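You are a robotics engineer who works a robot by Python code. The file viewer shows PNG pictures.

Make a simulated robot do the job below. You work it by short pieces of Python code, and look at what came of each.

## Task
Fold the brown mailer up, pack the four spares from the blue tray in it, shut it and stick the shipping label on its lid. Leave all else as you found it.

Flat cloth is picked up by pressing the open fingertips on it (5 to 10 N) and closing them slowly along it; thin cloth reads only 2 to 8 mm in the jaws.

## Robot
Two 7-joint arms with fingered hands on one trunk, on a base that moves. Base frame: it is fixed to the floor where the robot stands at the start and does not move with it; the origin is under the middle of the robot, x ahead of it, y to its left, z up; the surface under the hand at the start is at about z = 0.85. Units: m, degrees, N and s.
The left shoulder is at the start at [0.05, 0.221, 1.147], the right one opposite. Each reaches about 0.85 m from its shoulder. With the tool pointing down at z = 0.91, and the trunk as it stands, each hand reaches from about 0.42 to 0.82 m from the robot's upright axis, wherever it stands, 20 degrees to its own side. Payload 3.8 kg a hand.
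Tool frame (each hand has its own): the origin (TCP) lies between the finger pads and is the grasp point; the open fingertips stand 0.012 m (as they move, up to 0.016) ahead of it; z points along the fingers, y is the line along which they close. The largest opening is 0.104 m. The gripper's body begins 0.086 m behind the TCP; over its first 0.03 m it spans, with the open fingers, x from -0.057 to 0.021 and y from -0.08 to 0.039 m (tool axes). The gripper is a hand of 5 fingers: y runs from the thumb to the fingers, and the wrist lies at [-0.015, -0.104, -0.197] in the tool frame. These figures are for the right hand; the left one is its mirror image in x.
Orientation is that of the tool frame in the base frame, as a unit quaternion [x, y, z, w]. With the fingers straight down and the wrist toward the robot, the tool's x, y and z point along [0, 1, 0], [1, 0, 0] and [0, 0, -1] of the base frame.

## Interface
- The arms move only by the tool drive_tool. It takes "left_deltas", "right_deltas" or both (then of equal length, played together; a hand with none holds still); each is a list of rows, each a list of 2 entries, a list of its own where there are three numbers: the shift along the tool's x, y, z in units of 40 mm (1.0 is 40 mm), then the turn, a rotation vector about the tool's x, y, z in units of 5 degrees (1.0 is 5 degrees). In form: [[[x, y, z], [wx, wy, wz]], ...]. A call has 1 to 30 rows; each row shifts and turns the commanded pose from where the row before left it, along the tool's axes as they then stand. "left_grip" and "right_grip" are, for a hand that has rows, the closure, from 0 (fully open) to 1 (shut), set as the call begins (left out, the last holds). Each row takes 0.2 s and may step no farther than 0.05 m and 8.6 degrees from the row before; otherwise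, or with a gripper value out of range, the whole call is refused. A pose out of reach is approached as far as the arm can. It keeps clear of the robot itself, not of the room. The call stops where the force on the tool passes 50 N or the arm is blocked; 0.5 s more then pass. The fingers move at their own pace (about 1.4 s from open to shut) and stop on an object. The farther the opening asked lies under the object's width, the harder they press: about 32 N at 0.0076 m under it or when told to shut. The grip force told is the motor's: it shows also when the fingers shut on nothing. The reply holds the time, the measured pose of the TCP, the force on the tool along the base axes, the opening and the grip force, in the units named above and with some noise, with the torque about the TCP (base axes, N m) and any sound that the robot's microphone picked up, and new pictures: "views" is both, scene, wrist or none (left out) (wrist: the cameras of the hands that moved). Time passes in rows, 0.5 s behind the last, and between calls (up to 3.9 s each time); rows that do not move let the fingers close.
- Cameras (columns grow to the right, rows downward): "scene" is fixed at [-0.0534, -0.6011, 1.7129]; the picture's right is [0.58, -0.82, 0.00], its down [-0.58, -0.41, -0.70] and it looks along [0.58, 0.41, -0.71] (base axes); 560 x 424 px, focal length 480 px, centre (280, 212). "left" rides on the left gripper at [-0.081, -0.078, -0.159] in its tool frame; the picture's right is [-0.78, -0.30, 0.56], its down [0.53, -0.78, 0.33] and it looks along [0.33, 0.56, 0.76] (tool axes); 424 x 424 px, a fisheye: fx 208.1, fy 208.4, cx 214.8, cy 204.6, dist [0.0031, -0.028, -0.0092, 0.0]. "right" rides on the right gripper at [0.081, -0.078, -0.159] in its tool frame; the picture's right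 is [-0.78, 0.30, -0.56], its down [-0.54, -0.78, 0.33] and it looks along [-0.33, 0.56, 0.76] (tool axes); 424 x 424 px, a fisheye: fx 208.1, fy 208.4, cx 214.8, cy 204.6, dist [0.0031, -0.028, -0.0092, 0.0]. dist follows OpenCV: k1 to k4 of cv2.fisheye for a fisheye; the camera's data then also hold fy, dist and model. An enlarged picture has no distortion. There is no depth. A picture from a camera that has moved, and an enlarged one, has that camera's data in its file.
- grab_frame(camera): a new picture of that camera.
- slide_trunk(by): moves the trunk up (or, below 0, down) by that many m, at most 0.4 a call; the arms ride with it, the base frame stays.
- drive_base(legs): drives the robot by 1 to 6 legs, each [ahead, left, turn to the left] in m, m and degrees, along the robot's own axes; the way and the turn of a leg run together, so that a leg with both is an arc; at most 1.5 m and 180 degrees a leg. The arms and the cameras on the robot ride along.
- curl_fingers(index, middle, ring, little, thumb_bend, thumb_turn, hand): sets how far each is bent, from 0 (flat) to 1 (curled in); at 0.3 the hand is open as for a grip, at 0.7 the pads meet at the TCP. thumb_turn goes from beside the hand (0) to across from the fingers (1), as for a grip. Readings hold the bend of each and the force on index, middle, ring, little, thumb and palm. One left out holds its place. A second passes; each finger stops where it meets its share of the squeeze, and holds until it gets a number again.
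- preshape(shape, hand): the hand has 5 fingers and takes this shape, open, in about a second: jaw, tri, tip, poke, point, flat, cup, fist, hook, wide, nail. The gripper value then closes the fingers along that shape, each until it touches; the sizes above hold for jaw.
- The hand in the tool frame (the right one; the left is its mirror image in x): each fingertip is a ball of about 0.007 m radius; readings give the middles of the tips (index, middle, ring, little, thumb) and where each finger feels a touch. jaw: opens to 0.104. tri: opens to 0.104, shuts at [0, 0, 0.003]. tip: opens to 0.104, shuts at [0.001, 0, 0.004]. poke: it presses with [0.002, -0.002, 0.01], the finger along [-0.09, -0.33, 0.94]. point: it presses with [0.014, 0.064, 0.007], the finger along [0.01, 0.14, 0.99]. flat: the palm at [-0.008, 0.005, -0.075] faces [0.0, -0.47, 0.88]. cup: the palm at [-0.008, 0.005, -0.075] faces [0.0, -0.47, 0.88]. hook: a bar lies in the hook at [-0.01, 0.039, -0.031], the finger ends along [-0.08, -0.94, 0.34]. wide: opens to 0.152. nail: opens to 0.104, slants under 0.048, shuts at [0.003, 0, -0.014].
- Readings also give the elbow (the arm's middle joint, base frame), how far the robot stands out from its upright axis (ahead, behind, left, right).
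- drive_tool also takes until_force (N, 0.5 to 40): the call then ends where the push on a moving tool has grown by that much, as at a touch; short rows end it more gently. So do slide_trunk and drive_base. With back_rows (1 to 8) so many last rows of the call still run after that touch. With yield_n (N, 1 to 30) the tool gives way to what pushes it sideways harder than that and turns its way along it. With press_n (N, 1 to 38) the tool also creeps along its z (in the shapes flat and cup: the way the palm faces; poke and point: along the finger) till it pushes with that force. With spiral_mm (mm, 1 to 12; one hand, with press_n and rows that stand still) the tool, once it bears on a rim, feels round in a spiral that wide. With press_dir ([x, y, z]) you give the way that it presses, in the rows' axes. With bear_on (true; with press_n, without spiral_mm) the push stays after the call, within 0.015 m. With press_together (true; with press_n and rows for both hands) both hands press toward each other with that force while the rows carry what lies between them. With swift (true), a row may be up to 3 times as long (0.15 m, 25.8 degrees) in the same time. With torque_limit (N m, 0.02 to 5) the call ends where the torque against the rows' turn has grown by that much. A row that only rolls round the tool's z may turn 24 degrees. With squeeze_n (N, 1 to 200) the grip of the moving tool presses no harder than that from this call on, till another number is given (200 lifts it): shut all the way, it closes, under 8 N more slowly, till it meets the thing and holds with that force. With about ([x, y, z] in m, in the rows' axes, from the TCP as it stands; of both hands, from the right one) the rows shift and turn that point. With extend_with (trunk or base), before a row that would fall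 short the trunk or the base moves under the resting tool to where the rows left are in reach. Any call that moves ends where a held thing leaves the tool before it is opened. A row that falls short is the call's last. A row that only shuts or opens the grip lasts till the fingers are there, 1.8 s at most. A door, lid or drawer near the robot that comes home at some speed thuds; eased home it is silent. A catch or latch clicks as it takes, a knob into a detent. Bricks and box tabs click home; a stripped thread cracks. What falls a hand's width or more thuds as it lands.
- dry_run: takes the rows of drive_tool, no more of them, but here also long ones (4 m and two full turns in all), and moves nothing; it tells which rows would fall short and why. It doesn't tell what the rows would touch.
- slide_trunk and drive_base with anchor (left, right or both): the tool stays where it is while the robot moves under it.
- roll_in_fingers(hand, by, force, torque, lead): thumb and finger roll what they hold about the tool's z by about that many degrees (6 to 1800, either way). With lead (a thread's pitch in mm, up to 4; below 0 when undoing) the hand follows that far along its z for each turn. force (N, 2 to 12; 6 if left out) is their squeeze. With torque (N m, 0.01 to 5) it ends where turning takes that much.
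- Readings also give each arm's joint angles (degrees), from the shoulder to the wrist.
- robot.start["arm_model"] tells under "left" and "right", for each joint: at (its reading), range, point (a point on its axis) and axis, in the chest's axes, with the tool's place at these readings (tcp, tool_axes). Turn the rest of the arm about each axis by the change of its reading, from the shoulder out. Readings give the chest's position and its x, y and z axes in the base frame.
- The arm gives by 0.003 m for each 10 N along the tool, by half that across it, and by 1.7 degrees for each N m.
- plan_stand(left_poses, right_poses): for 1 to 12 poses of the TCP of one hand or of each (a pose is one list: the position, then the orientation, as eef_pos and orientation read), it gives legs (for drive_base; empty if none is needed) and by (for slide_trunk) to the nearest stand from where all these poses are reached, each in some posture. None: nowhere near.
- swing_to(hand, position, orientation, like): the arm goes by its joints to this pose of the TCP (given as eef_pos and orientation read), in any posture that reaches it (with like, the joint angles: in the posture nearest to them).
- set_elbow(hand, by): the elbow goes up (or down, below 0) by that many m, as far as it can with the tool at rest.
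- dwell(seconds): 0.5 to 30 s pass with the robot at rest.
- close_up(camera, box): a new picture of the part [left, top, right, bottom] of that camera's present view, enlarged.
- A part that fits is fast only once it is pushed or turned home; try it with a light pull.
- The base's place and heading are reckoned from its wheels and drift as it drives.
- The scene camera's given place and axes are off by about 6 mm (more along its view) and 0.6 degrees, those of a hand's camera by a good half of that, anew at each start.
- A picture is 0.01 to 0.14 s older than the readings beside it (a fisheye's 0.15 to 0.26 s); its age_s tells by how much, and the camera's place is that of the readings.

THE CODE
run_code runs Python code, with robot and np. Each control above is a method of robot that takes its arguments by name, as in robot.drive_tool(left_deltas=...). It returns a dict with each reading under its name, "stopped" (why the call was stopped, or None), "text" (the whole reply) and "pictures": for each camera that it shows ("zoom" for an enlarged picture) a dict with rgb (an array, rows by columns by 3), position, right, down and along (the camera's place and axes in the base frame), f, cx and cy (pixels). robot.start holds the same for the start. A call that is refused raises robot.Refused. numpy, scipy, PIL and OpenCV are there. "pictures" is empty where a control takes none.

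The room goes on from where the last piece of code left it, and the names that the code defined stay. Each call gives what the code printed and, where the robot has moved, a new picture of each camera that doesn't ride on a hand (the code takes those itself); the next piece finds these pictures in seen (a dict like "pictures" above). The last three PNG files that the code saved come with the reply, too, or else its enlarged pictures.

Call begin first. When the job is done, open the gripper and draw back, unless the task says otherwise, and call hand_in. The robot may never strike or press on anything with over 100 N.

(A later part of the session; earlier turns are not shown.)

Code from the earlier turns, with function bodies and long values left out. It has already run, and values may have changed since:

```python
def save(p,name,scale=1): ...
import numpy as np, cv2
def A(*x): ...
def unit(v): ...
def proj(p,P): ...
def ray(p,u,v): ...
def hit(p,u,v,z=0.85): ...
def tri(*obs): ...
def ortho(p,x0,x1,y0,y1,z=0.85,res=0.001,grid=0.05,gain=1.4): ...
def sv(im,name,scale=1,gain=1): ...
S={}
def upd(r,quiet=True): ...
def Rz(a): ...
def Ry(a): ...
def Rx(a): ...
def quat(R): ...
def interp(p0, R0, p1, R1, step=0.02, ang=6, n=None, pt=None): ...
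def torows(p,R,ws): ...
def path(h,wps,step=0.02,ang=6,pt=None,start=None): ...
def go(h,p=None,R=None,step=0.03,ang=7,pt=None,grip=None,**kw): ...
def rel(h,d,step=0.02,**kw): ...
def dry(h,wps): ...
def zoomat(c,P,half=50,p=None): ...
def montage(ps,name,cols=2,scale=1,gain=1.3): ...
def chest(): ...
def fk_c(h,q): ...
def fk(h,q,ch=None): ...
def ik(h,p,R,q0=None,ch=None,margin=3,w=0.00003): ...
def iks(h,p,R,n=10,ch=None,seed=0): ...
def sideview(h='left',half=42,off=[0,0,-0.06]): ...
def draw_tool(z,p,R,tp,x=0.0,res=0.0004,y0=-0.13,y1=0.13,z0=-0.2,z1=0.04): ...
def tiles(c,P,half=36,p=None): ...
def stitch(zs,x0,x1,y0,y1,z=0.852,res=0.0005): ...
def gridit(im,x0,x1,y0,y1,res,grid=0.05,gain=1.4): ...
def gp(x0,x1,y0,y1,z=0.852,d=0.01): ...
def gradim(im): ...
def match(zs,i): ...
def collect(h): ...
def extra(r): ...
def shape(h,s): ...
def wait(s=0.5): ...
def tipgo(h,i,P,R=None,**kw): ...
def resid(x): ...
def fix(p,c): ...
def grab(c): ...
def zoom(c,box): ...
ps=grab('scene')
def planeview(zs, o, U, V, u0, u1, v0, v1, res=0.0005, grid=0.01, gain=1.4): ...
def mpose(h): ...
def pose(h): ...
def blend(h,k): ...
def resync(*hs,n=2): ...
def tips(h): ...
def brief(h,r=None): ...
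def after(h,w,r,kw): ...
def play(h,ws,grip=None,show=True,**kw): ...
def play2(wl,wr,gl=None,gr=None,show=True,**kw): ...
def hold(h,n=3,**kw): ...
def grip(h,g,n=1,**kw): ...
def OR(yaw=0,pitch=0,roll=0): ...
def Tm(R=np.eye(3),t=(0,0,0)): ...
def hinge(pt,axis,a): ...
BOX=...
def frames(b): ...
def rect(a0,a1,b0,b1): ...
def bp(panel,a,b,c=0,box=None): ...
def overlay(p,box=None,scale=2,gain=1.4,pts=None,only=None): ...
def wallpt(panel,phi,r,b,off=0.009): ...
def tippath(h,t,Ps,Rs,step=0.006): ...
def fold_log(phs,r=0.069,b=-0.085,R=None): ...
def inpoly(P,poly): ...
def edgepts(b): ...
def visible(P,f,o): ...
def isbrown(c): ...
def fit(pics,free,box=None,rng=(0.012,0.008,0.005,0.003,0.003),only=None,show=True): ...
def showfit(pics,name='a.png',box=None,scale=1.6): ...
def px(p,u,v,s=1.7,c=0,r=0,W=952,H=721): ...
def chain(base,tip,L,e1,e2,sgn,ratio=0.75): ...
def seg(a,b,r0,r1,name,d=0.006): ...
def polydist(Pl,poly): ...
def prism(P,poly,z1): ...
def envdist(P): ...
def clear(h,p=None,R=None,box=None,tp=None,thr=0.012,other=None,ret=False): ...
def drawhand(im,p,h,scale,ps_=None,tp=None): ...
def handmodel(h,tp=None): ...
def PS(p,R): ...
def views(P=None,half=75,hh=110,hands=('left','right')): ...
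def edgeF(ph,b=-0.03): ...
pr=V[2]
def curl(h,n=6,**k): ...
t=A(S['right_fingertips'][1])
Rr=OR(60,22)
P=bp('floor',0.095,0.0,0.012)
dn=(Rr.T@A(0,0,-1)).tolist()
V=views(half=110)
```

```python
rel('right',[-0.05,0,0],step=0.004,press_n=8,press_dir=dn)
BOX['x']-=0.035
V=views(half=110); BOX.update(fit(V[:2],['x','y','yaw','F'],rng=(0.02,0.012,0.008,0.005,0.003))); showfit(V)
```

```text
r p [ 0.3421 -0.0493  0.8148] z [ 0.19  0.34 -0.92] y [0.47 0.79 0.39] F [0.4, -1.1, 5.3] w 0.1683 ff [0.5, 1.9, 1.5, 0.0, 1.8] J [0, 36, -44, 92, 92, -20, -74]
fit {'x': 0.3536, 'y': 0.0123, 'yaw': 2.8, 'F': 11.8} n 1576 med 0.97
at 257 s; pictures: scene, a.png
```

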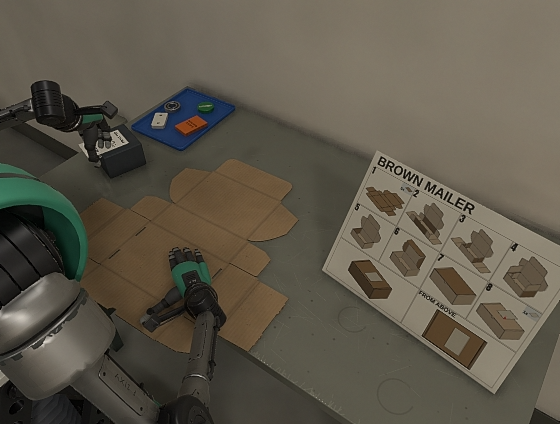

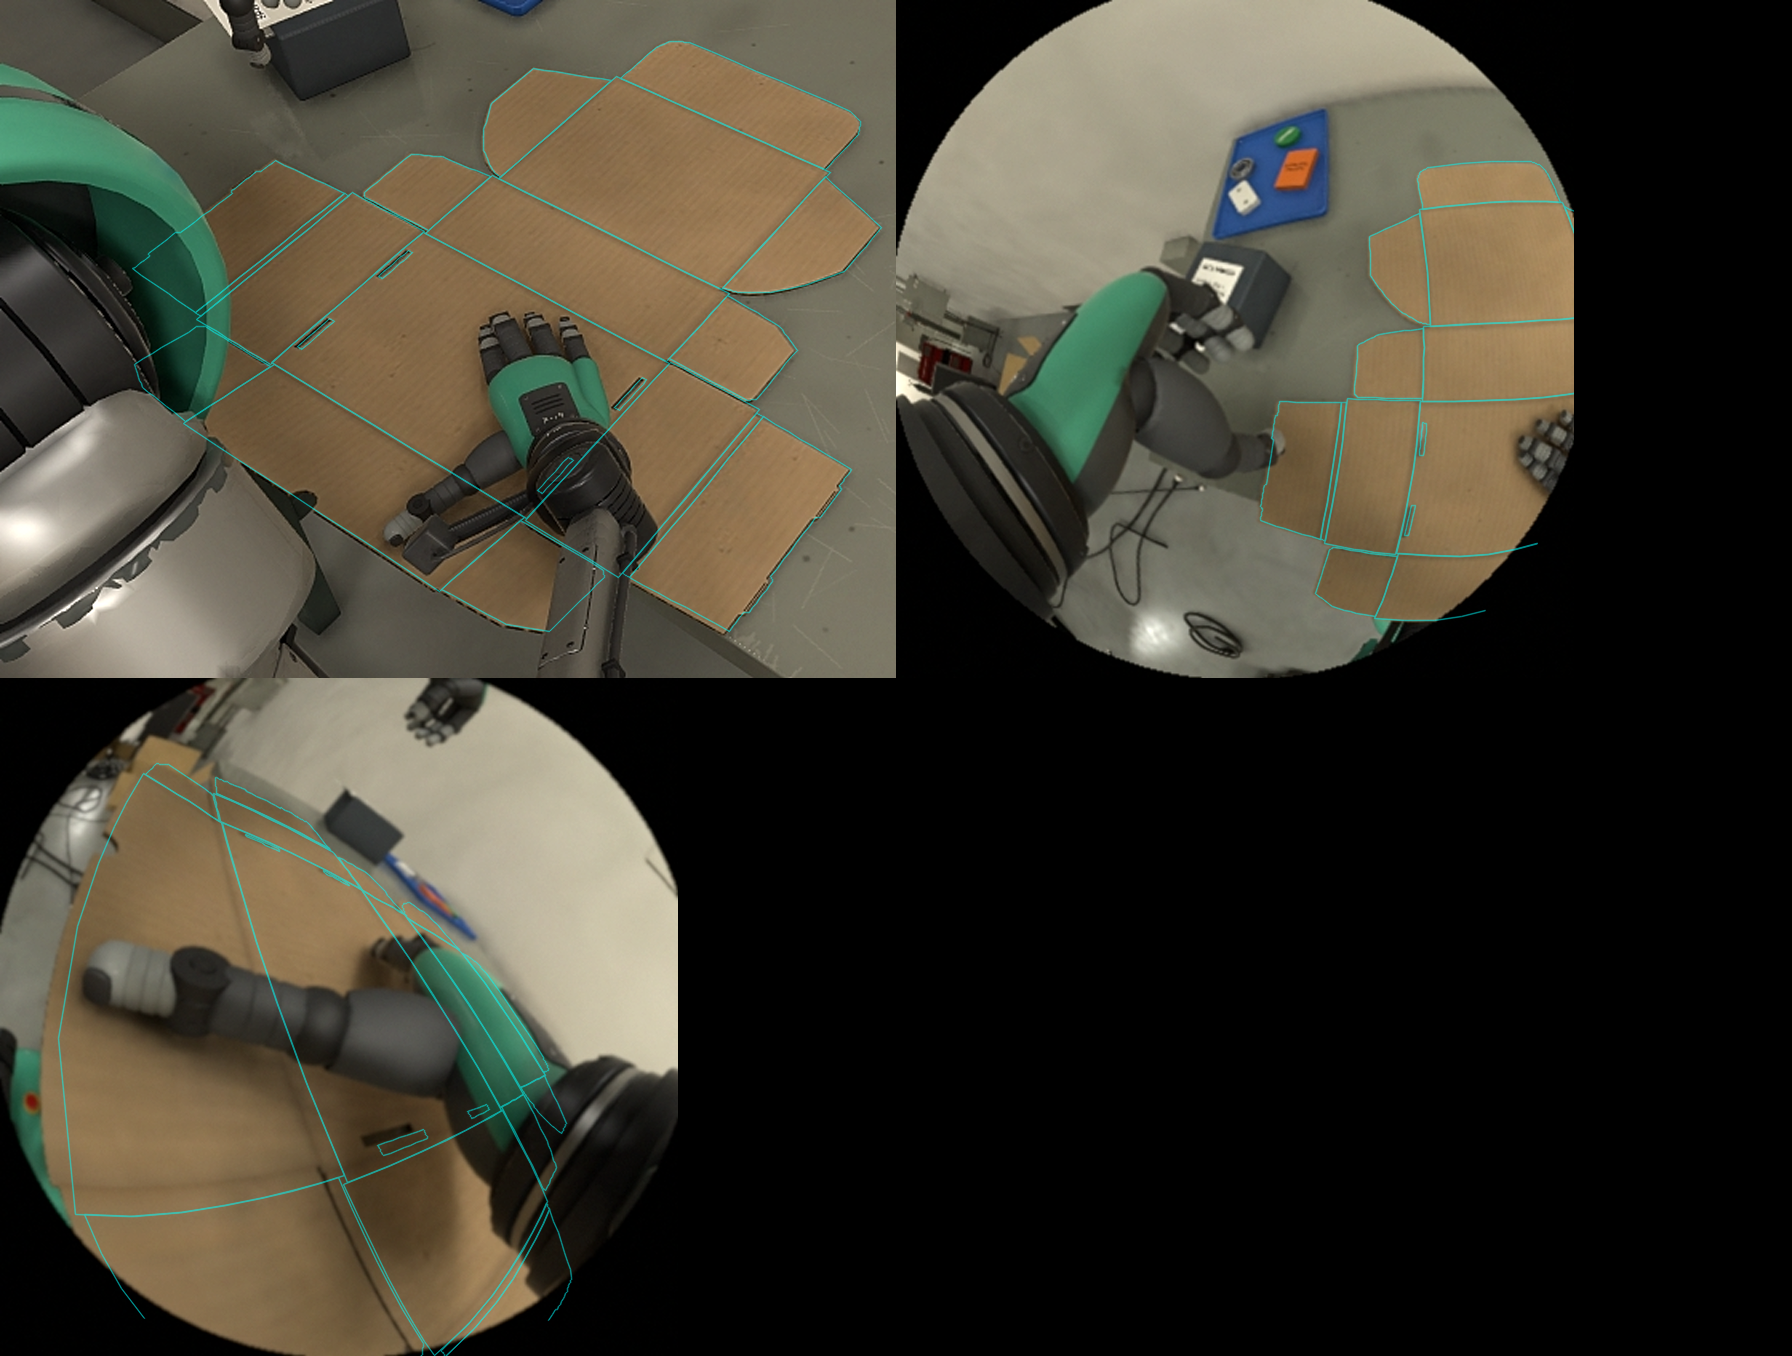

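```python
rel('right',[0,0,0.08],show=False); resync('right')
go('right',[0.42,-0.2,0.96],OR(10,10)); go('left',[0.42,0.24,0.99],OR(-10,10))
shape('right','poke'); shape('left','poke'); wait(1)
V=views(half=110); BOX.update(fit(V,['x','y','yaw','F']))
Rl,Rr=OR(-10,15),OR(10,15); tl,tr=A(S['left_fingertips'][0]),A(S['right_fingertips'][0]); print(tl,tr)
Pl=bp('floor',0.09,0.235,0.012); Pr=bp('floor',0.09,-0.235,0.012)
print(clear('left',Pl-Rl@tl,Rl),'||',clear('right',Pr-Rr@tr,Rr))
tipgo('left',0,Pl,Rl); tipgo('right',0,Pr,Rr)
for h in ('left','right'):
    rel(h,[0,0,-0.015],step=0.001,until_force=1.5); print(tips(h)[0],S[h+'_touch'][0])
```

```text
>> stopped in row 3 (right hand): the held thing left the tool; the commanded pose is now the measured one
r p [ 0.4181 -0.2008  0.9601] z [ 0.17  0.03 -0.98] y [0.97 0.17 0.18] F [0.3, -0.1, -0.1] w 0.1651 ff [0.0, 0.0, 0.0, 0.0, 0.1] J [-14, 21, -6, 122, 14, -57, 8]
l p [0.421  0.2406 0.99  ] z [ 0.17 -0.03 -0.98] y [ 0.97 -0.17  0.18] F [0.1, 0.3, 0.5] w 0.0523 ff [0.0, 0.0, 0.1, 0.0, 0.0] J [4, 68, -33, 125, 19, -46, 52]
fit {'x': 0.3534, 'y': 0.0138, 'yaw': 2.7, 'F': 18.9} n 1975 med 1.11
[-0.0024  0.0003  0.0031] [ 0.0036 -0.0009  0.0026]
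table:idx3 8 | IL:idx3 10 || table:idx3 8 | IR:idx3 10
l p [0.4334 0.2544 0.8702] z [ 0.25 -0.05 -0.97] y [ 0.95 -0.17  0.26] F [0.1, 0.0, -0.2] w 0.0 ff [0.1, 0.0, 0.1, 0.1, 0.0] J [-2, 54, -35, 103, -1, -27, 55]
r p [ 0.4552 -0.2183  0.8651] z [ 0.25  0.05 -0.97] y [0.95 0.17 0.26] F [-0.3, 0.0, -0.3] w 0.0002 ff [0.0, 0.0, 0.0, 0.0, 0.0] J [-11, 21, -9, 100, 16, -34, 3]
  >> stopped in row 9 (left hand): the force on the tool changed by as much as was asked; the commanded pose now lies on the row's line, as far along as the tool got
l p [0.4305 0.2557 0.8593] z [ 0.25 -0.05 -0.97] y [ 0.95 -0.17  0.26] F [-0.8, 0.6, 1.2] w 0.0 ff [1.3, 0.0, 0.0, 0.0, 0.0] J [-3, 52, -35, 102, -2, -26, 55]
[0.4304 0.253  0.8558] [-0.005, 0.0034, 0.0103]
  >> stopped in row 9 (right hand): the force on the tool changed by as much as was asked; the commanded pose now lies on the row's line, as far along as the tool got
r p [ 0.4536 -0.2169  0.8588] z [ 0.25  0.05 -0.97] y [0.95 0.17 0.26] F [-0.2, 0.6, 0.5] w 0.0002 ff [0.3, 0.0, 0.1, 0.0, 0.0] J [-11, 20, -9, 99, 16, -33, 3]
[ 0.4535 -0.2147  0.8556] [0.0025, 0.0844, -0.009]
at 275 s; pictures: scene, 383_zoom.png
```

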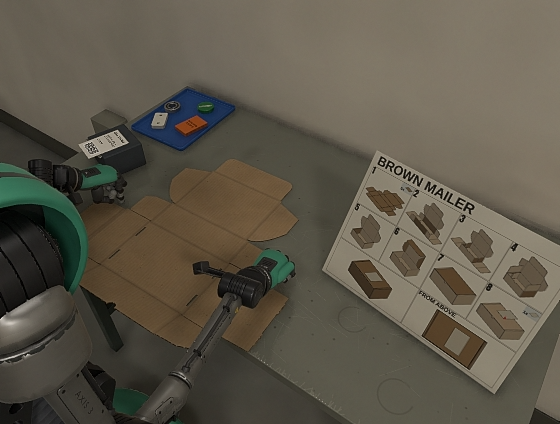

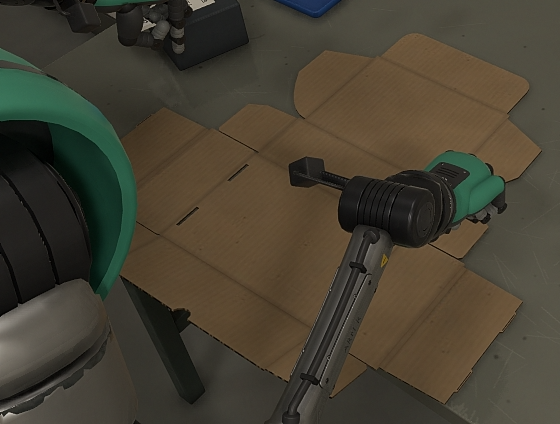

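```python
resync()
pl_,_=pose('left'); pr_,_=pose('right')
dl=0.403-tips('left')[0][0]; dr=0.403-tips('right')[0][0]
play2(interp(pl_,Rl,pl_+A(dl,0,0),Rl,n=14),interp(pr_,Rr,pr_+A(dr,0,0),Rr,n=14))
play2(path('left',[(pose('left')[0]+A(0.005,0,0.1),None)]),path('right',[(pose('right')[0]+A(0.005,0,0.1),None)]))
BOX.update(x=0.323,yaw=0)
V=views(half=110); BOX.update(fit(V,['x','y','yaw','F'],rng=(0.02,0.012,0.008,0.005,0.003))); showfit(V)
```

```text
l p [0.4037 0.2551 0.8599] z [ 0.25 -0.05 -0.97] y [ 0.95 -0.17  0.26] F [-0.6, -1.1, -0.5] w 0.0 ff [0.6, 0.1, 0.1, 0.1, 0.1] J [-10, 53, -31, 106, -7, -26, 58]
r p [ 0.4036 -0.2193  0.8597] z [ 0.25  0.05 -0.97] y [0.95 0.17 0.26] F [0.6, 0.3, 2.2] w 0.0002 ff [1.0, 0.0, 0.1, 0.0, 0.1] J [-21, 21, -7, 107, 14, -31, 4]
l p [0.4089 0.2545 0.96  ] z [ 0.25 -0.05 -0.97] y [ 0.95 -0.17  0.26] F [-0.1, 0.6, -0.4] w 0.0 ff [0.1, 0.0, 0.0, 0.0, 0.0] J [-10, 67, -25, 123, 6, -36, 59]
r p [ 0.4064 -0.2183  0.9585] z [ 0.25  0.05 -0.97] y [0.95 0.17 0.26] F [-0.1, 0.4, 0.0] w 0.0002 ff [0.1, 0.0, 0.1, 0.1, 0.0] J [-21, 24, -3, 124, 16, -48, 7]
fit {'x': 0.3245, 'y': 0.0166, 'yaw': 0.0, 'F': 19.7} n 1778 med 1.15
at 280 s; pictures: scene, a.png
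```

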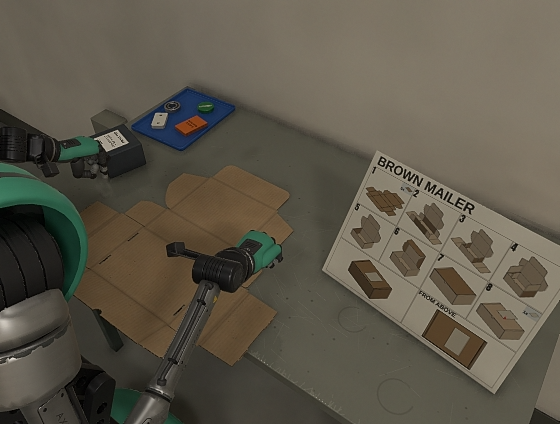

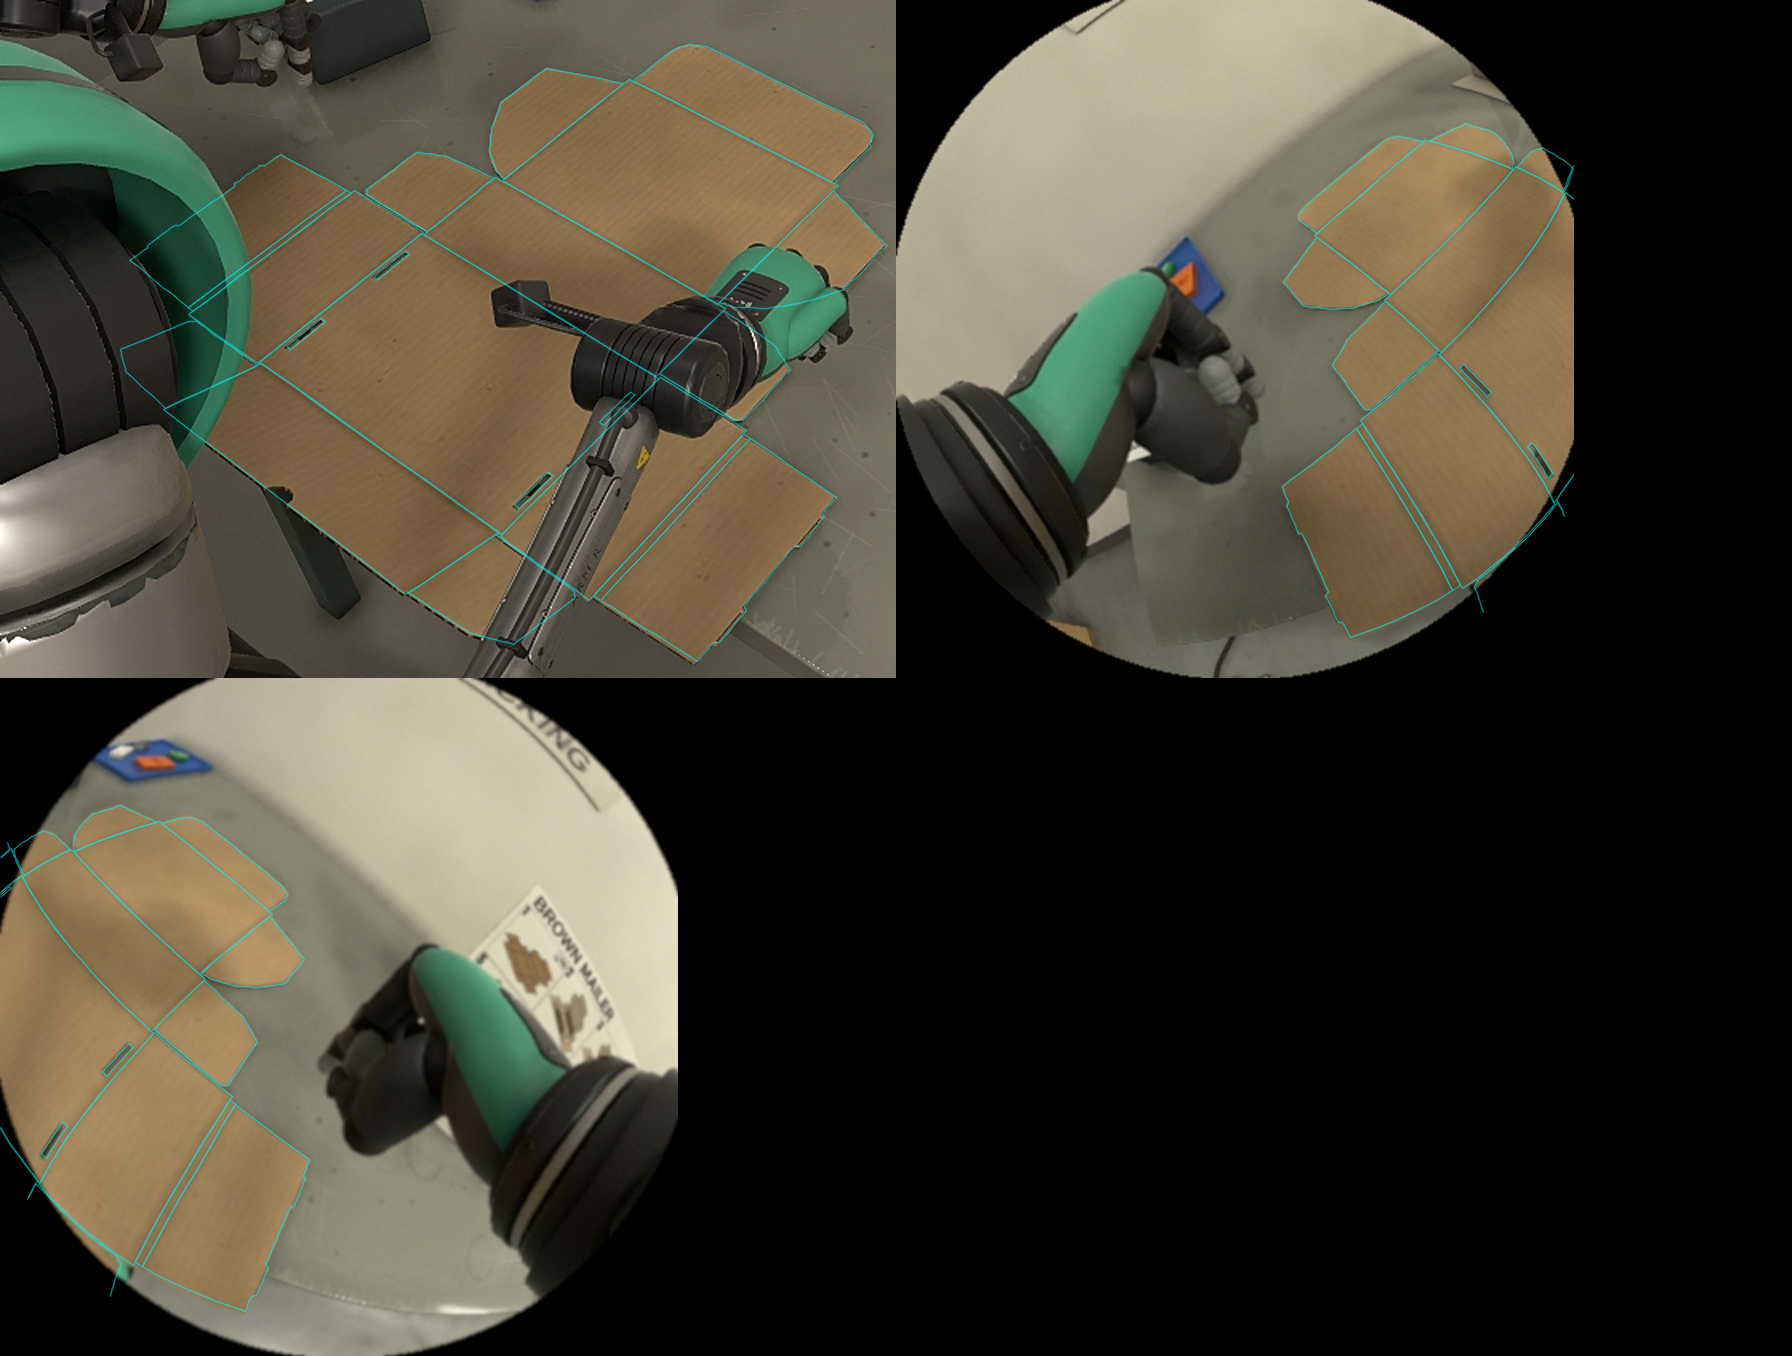

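```python
go('left',[0.5,0.15,1.0],OR(-10,10)); go('right',[0.36,-0.12,0.98],OR(60,0))
r=upd(robot.slide_trunk(by=-0.15,anchor='both')); extra(r); resync(); brief('left'); brief('right'); print(S['chest position'],S['left_elbow'],S['right_elbow'])
shape('left','jaw'); curl('left',index=0.8,middle=0.8,ring=0.8,little=0.8,thumb_bend=0.2,thumb_turn=0.0); print(S['left_fingertips'])
tl=A(S['left_fingertips'][1]); Rl=OR(-10,5)
P=bp('T',0.394,0.05)
print(dry('left',[(P+A(0.02,0,0.06)-Rl@tl,Rl),(P+A(0.02,0,0.012)-Rl@tl,Rl),(bp('floor',0.2,0.05,0.26)-Rl@tl,Rl),(bp('floor',-0.05,0.05,0.26)-Rl@tl,OR(-30,0))]))
Rr=OR(70,0); tr=A(S['right_fingertips'][0])
print(dry('right',[(bp('floor',-0.07,0,0.02)-Rr@tr,Rr),(bp('floor',0.03,-0.02,0.008)-Rr@tr,Rr)]))
montage([grab('right')],'a.png',cols=1,scale=2)
```

```text
l p [0.4993 0.1487 0.9988] z [ 0.17 -0.03 -0.99] y [ 0.97 -0.17  0.17] F [0.7, 0.3, -0.4] w 0.0 ff [0.1, 0.0, 0.0, 0.0, 0.0] J [23, 42, -41, 111, 17, -60, 41]
r p [ 0.3602 -0.1204  0.9786] z [-0. -0. -1.] y [ 0.5   0.87 -0.  ] F [0.5, -0.3, -0.8] w 0.0002 ff [0.1, 0.0, 0.0, 0.0, 0.1] J [4, 41, -24, 121, 54, -68, -23]
l p [0.5002 0.1489 0.9996] z [ 0.17 -0.03 -0.99] y [ 0.97 -0.17  0.17] F [0.3, -0.7, -0.1] w 0.0 ff [0.1, 0.0, 0.1, 0.0, 0.0] J [38, 44, -32, 126, 32, -83, 39]
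r p [ 0.361  -0.1214  0.979 ] z [-0. -0. -1.] y [ 0.5   0.87 -0.  ] F [-0.3, 0.0, -0.8] w 0.0002 ff [0.0, 0.0, 0.0, 0.1, 0.0] J [21, 42, -15, 136, 65, -89, -8]
[-0.0042, 0.0001, 1.2062] [0.1807, 0.4128, 1.031] [0.1243, -0.4138, 0.9977]
[[-0.0046, -0.0112, -0.0145], [0.0095, -0.0096, -0.0163], [0.0245, -0.011, -0.0202], [0.0371, -0.0133, -0.0296], [-0.1081, -0.0361, -0.0841]]
left hand would fall short: row 2, 4 (row 2: the arm is stretched; short by 0.022 m and 0.0 degrees; the last pose is in reach with the trunk moved by -0.1 m; with extend_with the robot looks for a place from which the rows are in reach)
left fingertips at the last pose, as now bent (base frame): [[0.27, 0.057, 1.11], [0.279, 0.069, 1.112], [0.286, 0.083, 1.116], [0.29, 0.094, 1.126], [0.197, -0.02, 1.18]]
every row is in reach
right fingertips at the last pose, as now bent (base frame): [[0.355, -0.003, 0.859], [0.364, -0.009, 0.909], [0.378, -0.018, 0.917], [0.389, -0.024, 0.924], [0.35, -0.003, 0.903]]
at 294 s; pictures: scene, a.png
```

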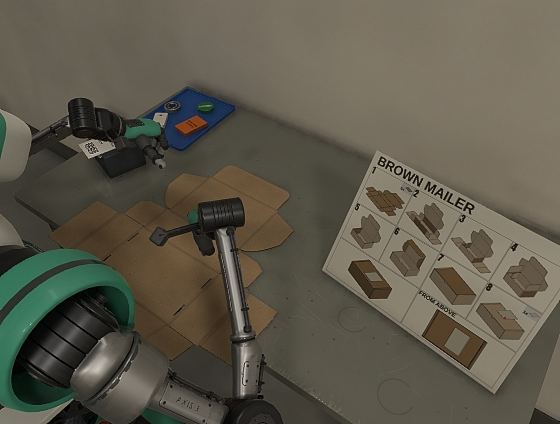

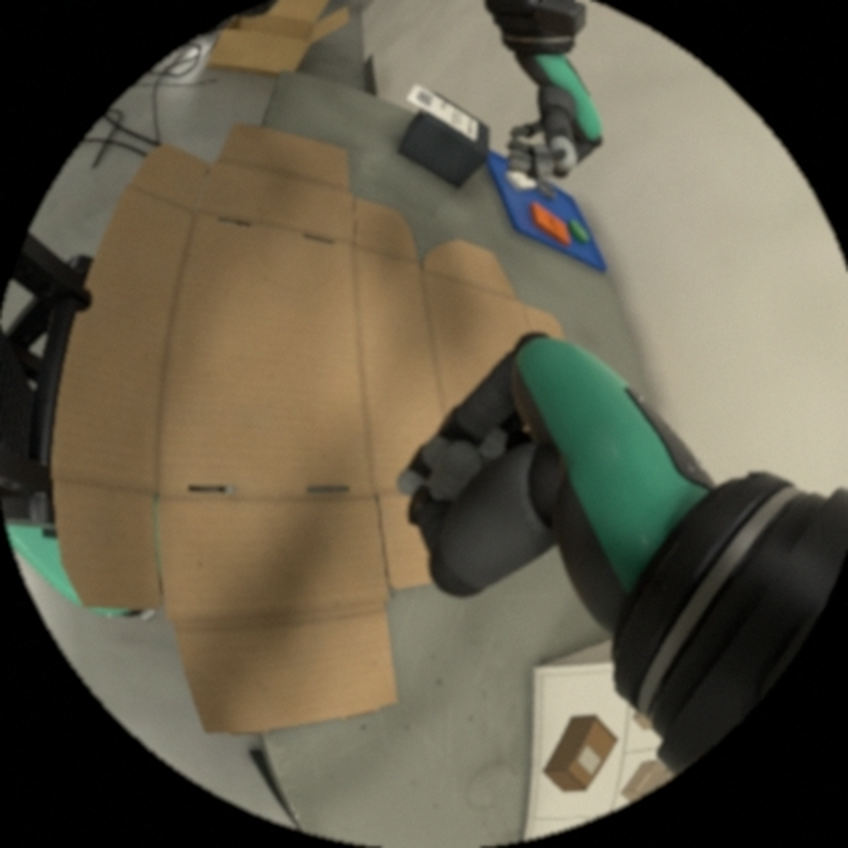

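```python
curl('left',index=0.85,middle=0.85,ring=0.85,little=0.95); print(S['left_fingertips'])
tl=A(S['left_fingertips'][1]); Rl=OR(-8,14)
Pt,rr,nm=handmodel('left'); W=(Pt-tl)@Rl.T
for k in ('idx2','idx3','mid2','mid3','ring3'): print(k,W[[i for i,n in enumerate(nm) if n==k]][[0,-1]].tolist())
P=bp('T',0.394,0.06)
print(dry('left',[(P+A(0.016,0,0.06)-Rl@tl,Rl),(P+A(0.016,0,0.02)-Rl@tl,Rl)]))
print(clear('left',P+A(0.016,0,0.02)-Rl@tl,Rl,thr=0.025))
```

```text
[[-0.0044, -0.0158, -0.0257], [0.0091, -0.0132, -0.0281], [0.0246, -0.017, -0.0321], [0.0311, -0.0122, -0.0591], [-0.1081, -0.0361, -0.0841]]
idx2 [[0.03080051652005658, -0.018673601586863587, 0.015310712111241447], [0.012911739004842847, -0.01563159492960329, -0.0018863177052230054]]
idx3 [[0.012911739004842847, -0.01563159492960329, -0.0018863177052230054], [-0.0038020922698561855, -0.013098323007780245, -0.002957706671621527]]
mid2 [[0.04023678896574329, -0.004786665117768748, 0.014259044592028773], [0.01735881969785505, -0.0022979042397889143, -0.0033876149068621667]]
mid3 [[0.01735881969785505, -0.0022979042397889143, -0.0033876149068621667], [0.0, 0.0, 0.0]]
ring3 [[0.015266374451397583, 0.013735887291123959, 0.0009115108500215597], [-0.0024523279733627327, 0.015996979594379, 0.0029618797018252448]]
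every row is in reach
left fingertips at the last pose, as now bent (base frame): [[0.73, 0.062, 0.87], [0.734, 0.076, 0.872], [0.733, 0.091, 0.875], [0.731, 0.098, 0.903], [0.682, -0.035, 0.921]]
table:mid3 12,mid2 12,idx3 13,idx2 13 | T:idx3 14,mid3 18,ring3 20
at 298 s; pictures: scene
```

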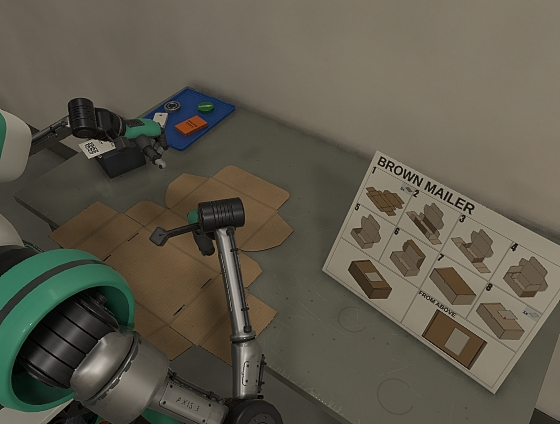

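```python
tipgo('left',1,P+A(0.019,0,0.06),Rl); tipgo('left',1,P+A(0.019,0,0.015),Rl,step=0.01)
Rr=OR(70,0); tr=A(S['right_fingertips'][0])
Pr=bp('floor',-0.069,0.0,0.012); print(clear('right',Pr-Rr@tr,Rr))
tipgo('right',0,Pr+A(0,0,0.03),Rr); tipgo('right',0,Pr,Rr,step=0.01)
rel('right',[0,0,-0.012],step=0.001); print(tips('right')[0])
V=[zoomat('scene',bp('L',0.25,0),70,ps),grab('left'),grab('right')]; showfit(V)
```

```text
l p [0.7537 0.0635 0.8875] z [ 0.24 -0.03 -0.97] y [ 0.96 -0.14  0.24] F [-0.7, -0.4, -0.1] w 0.1057 ff [0.0, 0.0, 0.0, 0.0, 0.0] J [66, 2, -44, 38, 21, -41, 23]
l p [0.7538 0.066  0.8427] z [ 0.24 -0.03 -0.97] y [ 0.96 -0.14  0.24] F [0.1, -0.1, 0.1] w 0.1057 ff [0.0, 0.0, 0.1, 0.1, 0.0] J [66, -2, -44, 26, 20, -32, 21]
floor:idx3 5 | F:idx3 9
r p [0.2598 0.017  0.8943] z [-0. -0. -1.] y [ 0.34  0.94 -0.  ] F [-0.7, 0.3, 0.7] w 0.0002 ff [0.1, 0.0, 0.0, 0.1, 0.1] J [16, 31, -47, 141, 36, -83, -2]
r p [0.2603 0.0172 0.8639] z [ 0.  0. -1.] y [0.34 0.94 0.  ] F [0.4, 0.3, 0.1] w 0.0002 ff [0.0, 0.0, 0.1, 0.1, 0.0] J [14, 33, -49, 138, 34, -78, -5]
r p [0.2584 0.0184 0.8572] z [ 0.  0. -1.] y [0.34 0.94 0.  ] F [-1.0, -1.5, 6.7] w 0.0002 ff [6.9, 0.0, 0.1, 0.0, 0.0] J [13, 33, -49, 137, 33, -76, -5]
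[0.2555 0.0179 0.8547]
at 307 s; pictures: scene, a.png
```

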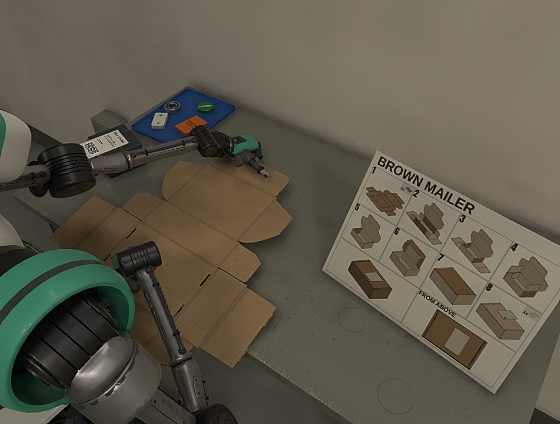

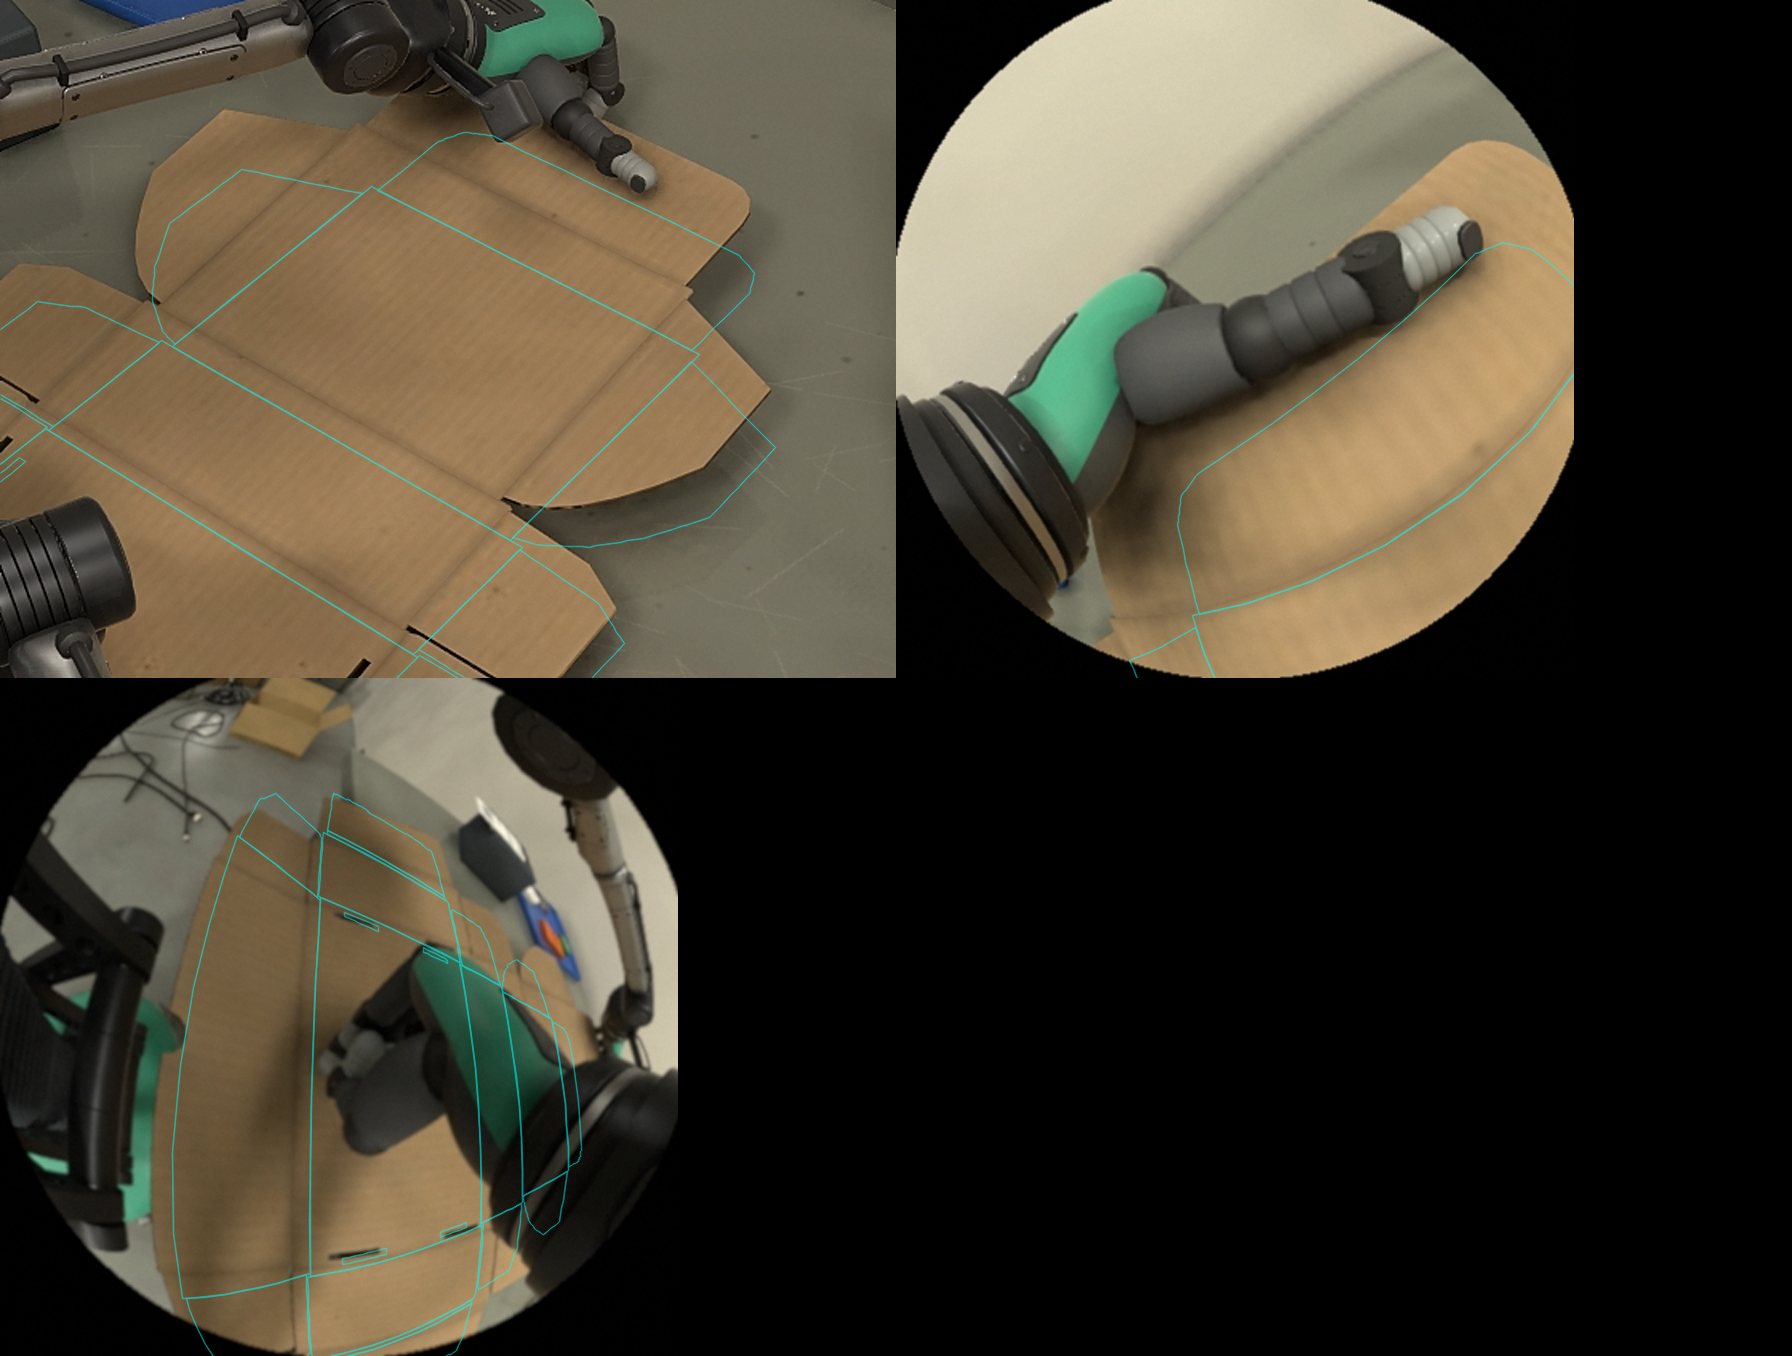

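```python
b=dict(BOX); b.update(pitch=-8,z=0.857)
b=fit(V,['x','y','z','yaw','pitch','F','B','L'],box=b,rng=(0.02,0.012,0.008,0.005,0.003)); showfit(V,box=b)
E=bp('T',0.394,0.06,0,b); print(E,tips('left'),S['left_finger forces'])
```

```text
fit {'x': 0.3206, 'y': 0.0157, 'z': 0.8583, 'yaw': 0.1, 'pitch': -11.2, 'F': 16.9, 'B': -2.5, 'L': -2.2} n 1166 med 0.71
[0.7107 0.0766 0.9123] [[ 0.7315  0.0646  0.8644]
 [ 0.7354  0.0777  0.8673]
 [ 0.733   0.0937  0.8703]
 [ 0.7321  0.1004  0.8977]
 [ 0.6833 -0.0332  0.9162]] [0.0, 0.0, 0.1, 0.0, 0.1, 0.0]
at 307 s; pictures: a.png
```

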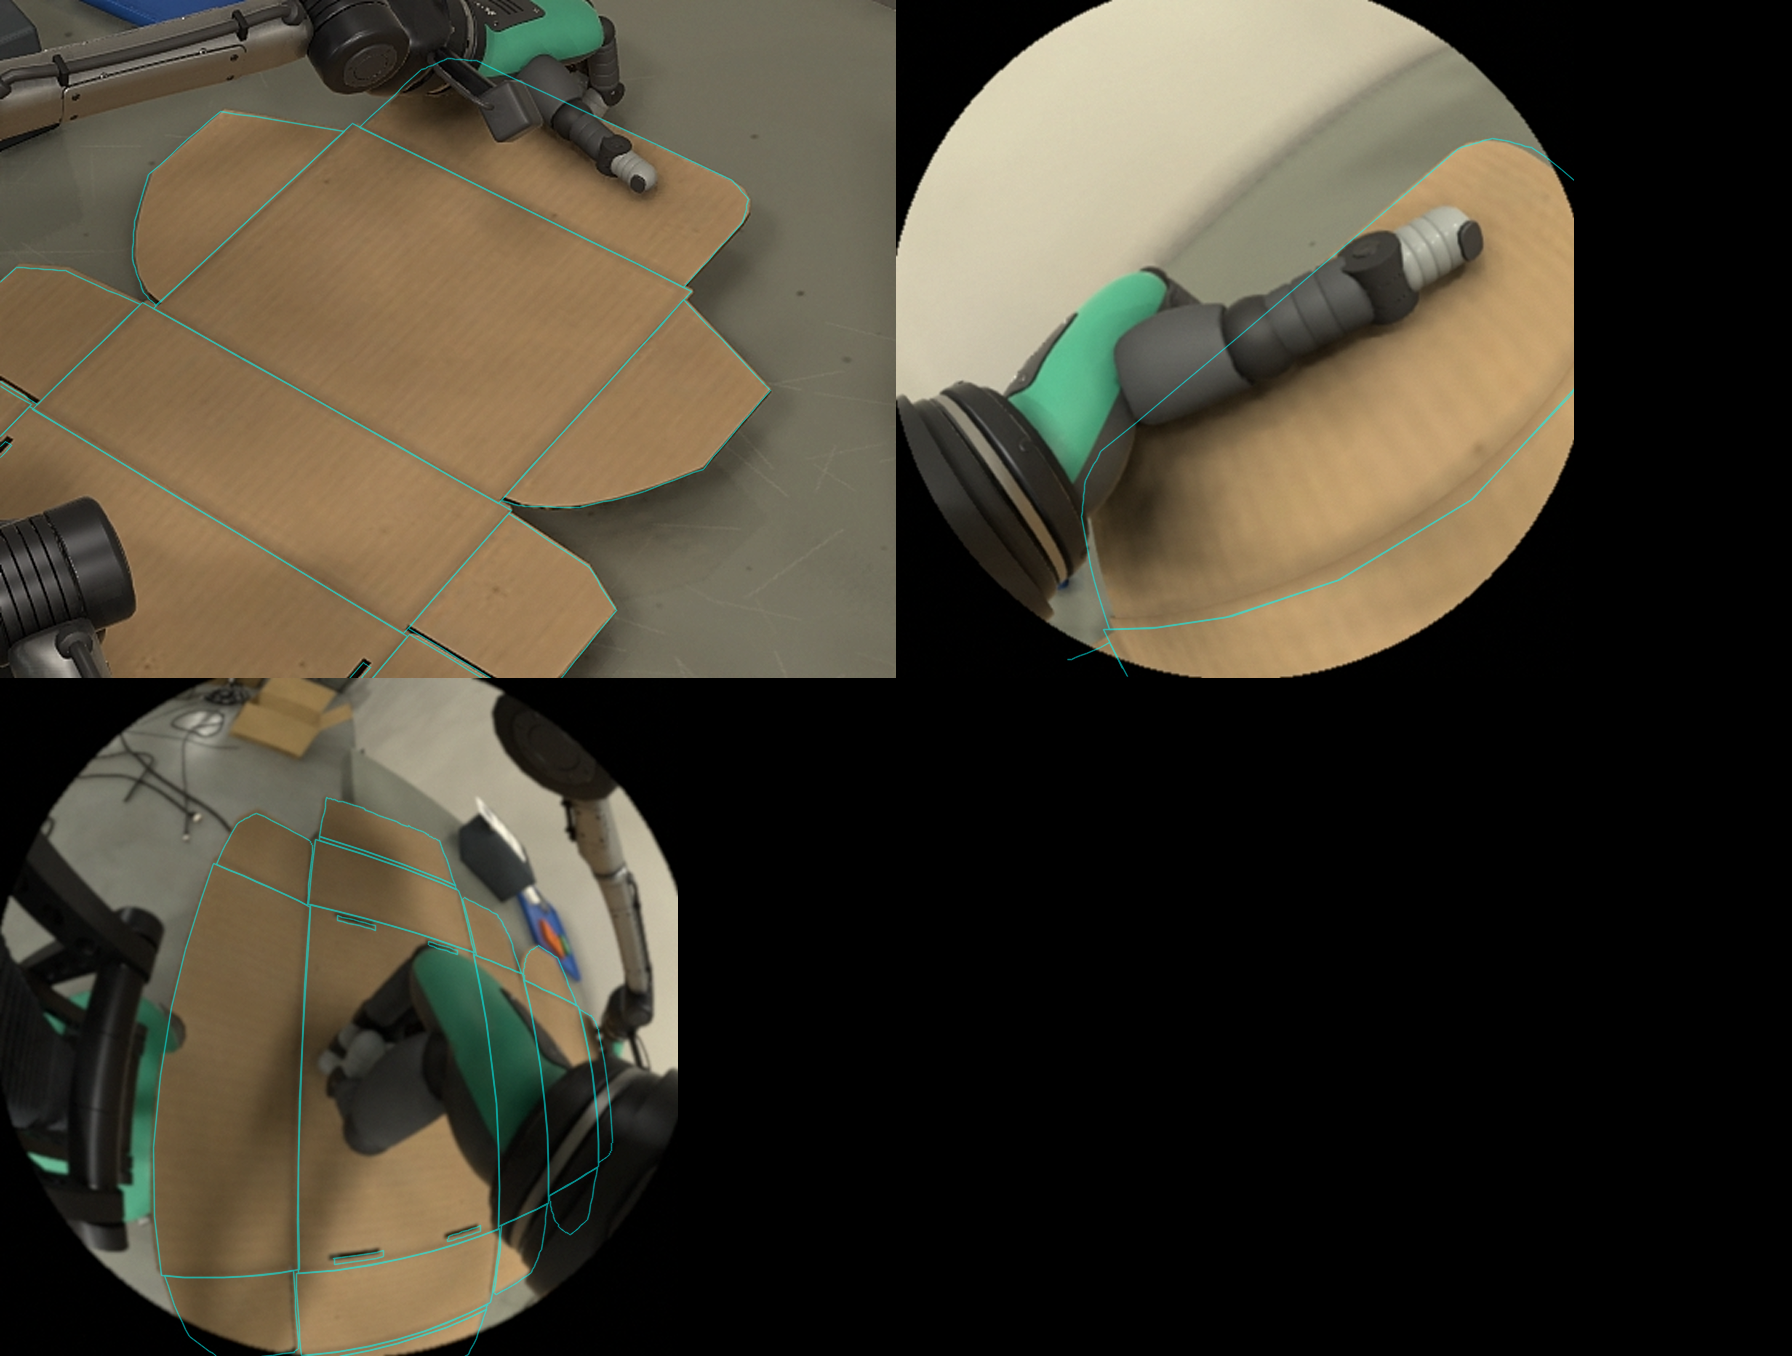

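```python
tipgo('left',1,[0.712,0.077,0.872],Rl,step=0.006); tipgo('left',1,[0.694,0.077,0.882],Rl,step=0.006)
rel('right',[0,0,0.012],step=0.001); rel('right',[0,0,0.03]); resync('right')
V=[zoomat('scene',bp('L',0.2,0),85,ps),grab('left'),grab('right')]
b.update(pitch=-5,z=0.855,B=0,L=0)
b=fit(V,['x','y','z','yaw','pitch','F','B','L'],box=b,rng=(0.02,0.012,0.008,0.005,0.003)); showfit(V,box=b)
E=bp('T',0.394,0.06,0,b); print(E,tips('left'),S['left_finger forces'])
```

```text
l p [0.7301 0.0647 0.8485] z [ 0.24 -0.03 -0.97] y [ 0.96 -0.14  0.24] F [0.2, 0.6, 0.1] w 0.1057 ff [0.0, 0.1, 0.0, 0.0, 0.0] J [59, 6, -47, 47, 17, -41, 29]
l p [0.7123 0.0656 0.857 ] z [ 0.24 -0.03 -0.97] y [ 0.96 -0.14  0.24] F [-0.5, -0.6, -0.4] w 0.1057 ff [0.0, 0.1, 0.0, 0.1, 0.0] J [56, 10, -46, 57, 16, -46, 31]
r p [0.258  0.0153 0.8656] z [ 0.  0. -1.] y [0.34 0.94 0.  ] F [-0.4, -0.4, 0.4] w 0.0002 ff [0.0, 0.0, 0.1, 0.0, 0.0] J [14, 33, -49, 138, 34, -78, -4]
r p [0.2596 0.0167 0.8965] z [ 0.  0. -1.] y [0.35 0.94 0.  ] F [0.1, 0.1, -0.3] w 0.0002 ff [0.1, 0.0, 0.0, 0.0, 0.0] J [16, 30, -47, 141, 36, -84, -3]
fit {'x': 0.3183, 'y': 0.0153, 'z': 0.8567, 'yaw': -0.1, 'pitch': -10.3, 'F': 12.8, 'B': -0.3, 'L': -0.3} n 1322 med 0.73
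[0.7065 0.0749 0.9241] [[ 0.6906  0.0642  0.8779]
 [ 0.6945  0.0773  0.8809]
 [ 0.6921  0.0933  0.8838]
 [ 0.6911  0.1     0.9112]
 [ 0.6424 -0.0337  0.9296]] [0.0, 0.0, 0.1, 0.2, 0.1, 0.0]
at 315 s; pictures: scene, a.png
```

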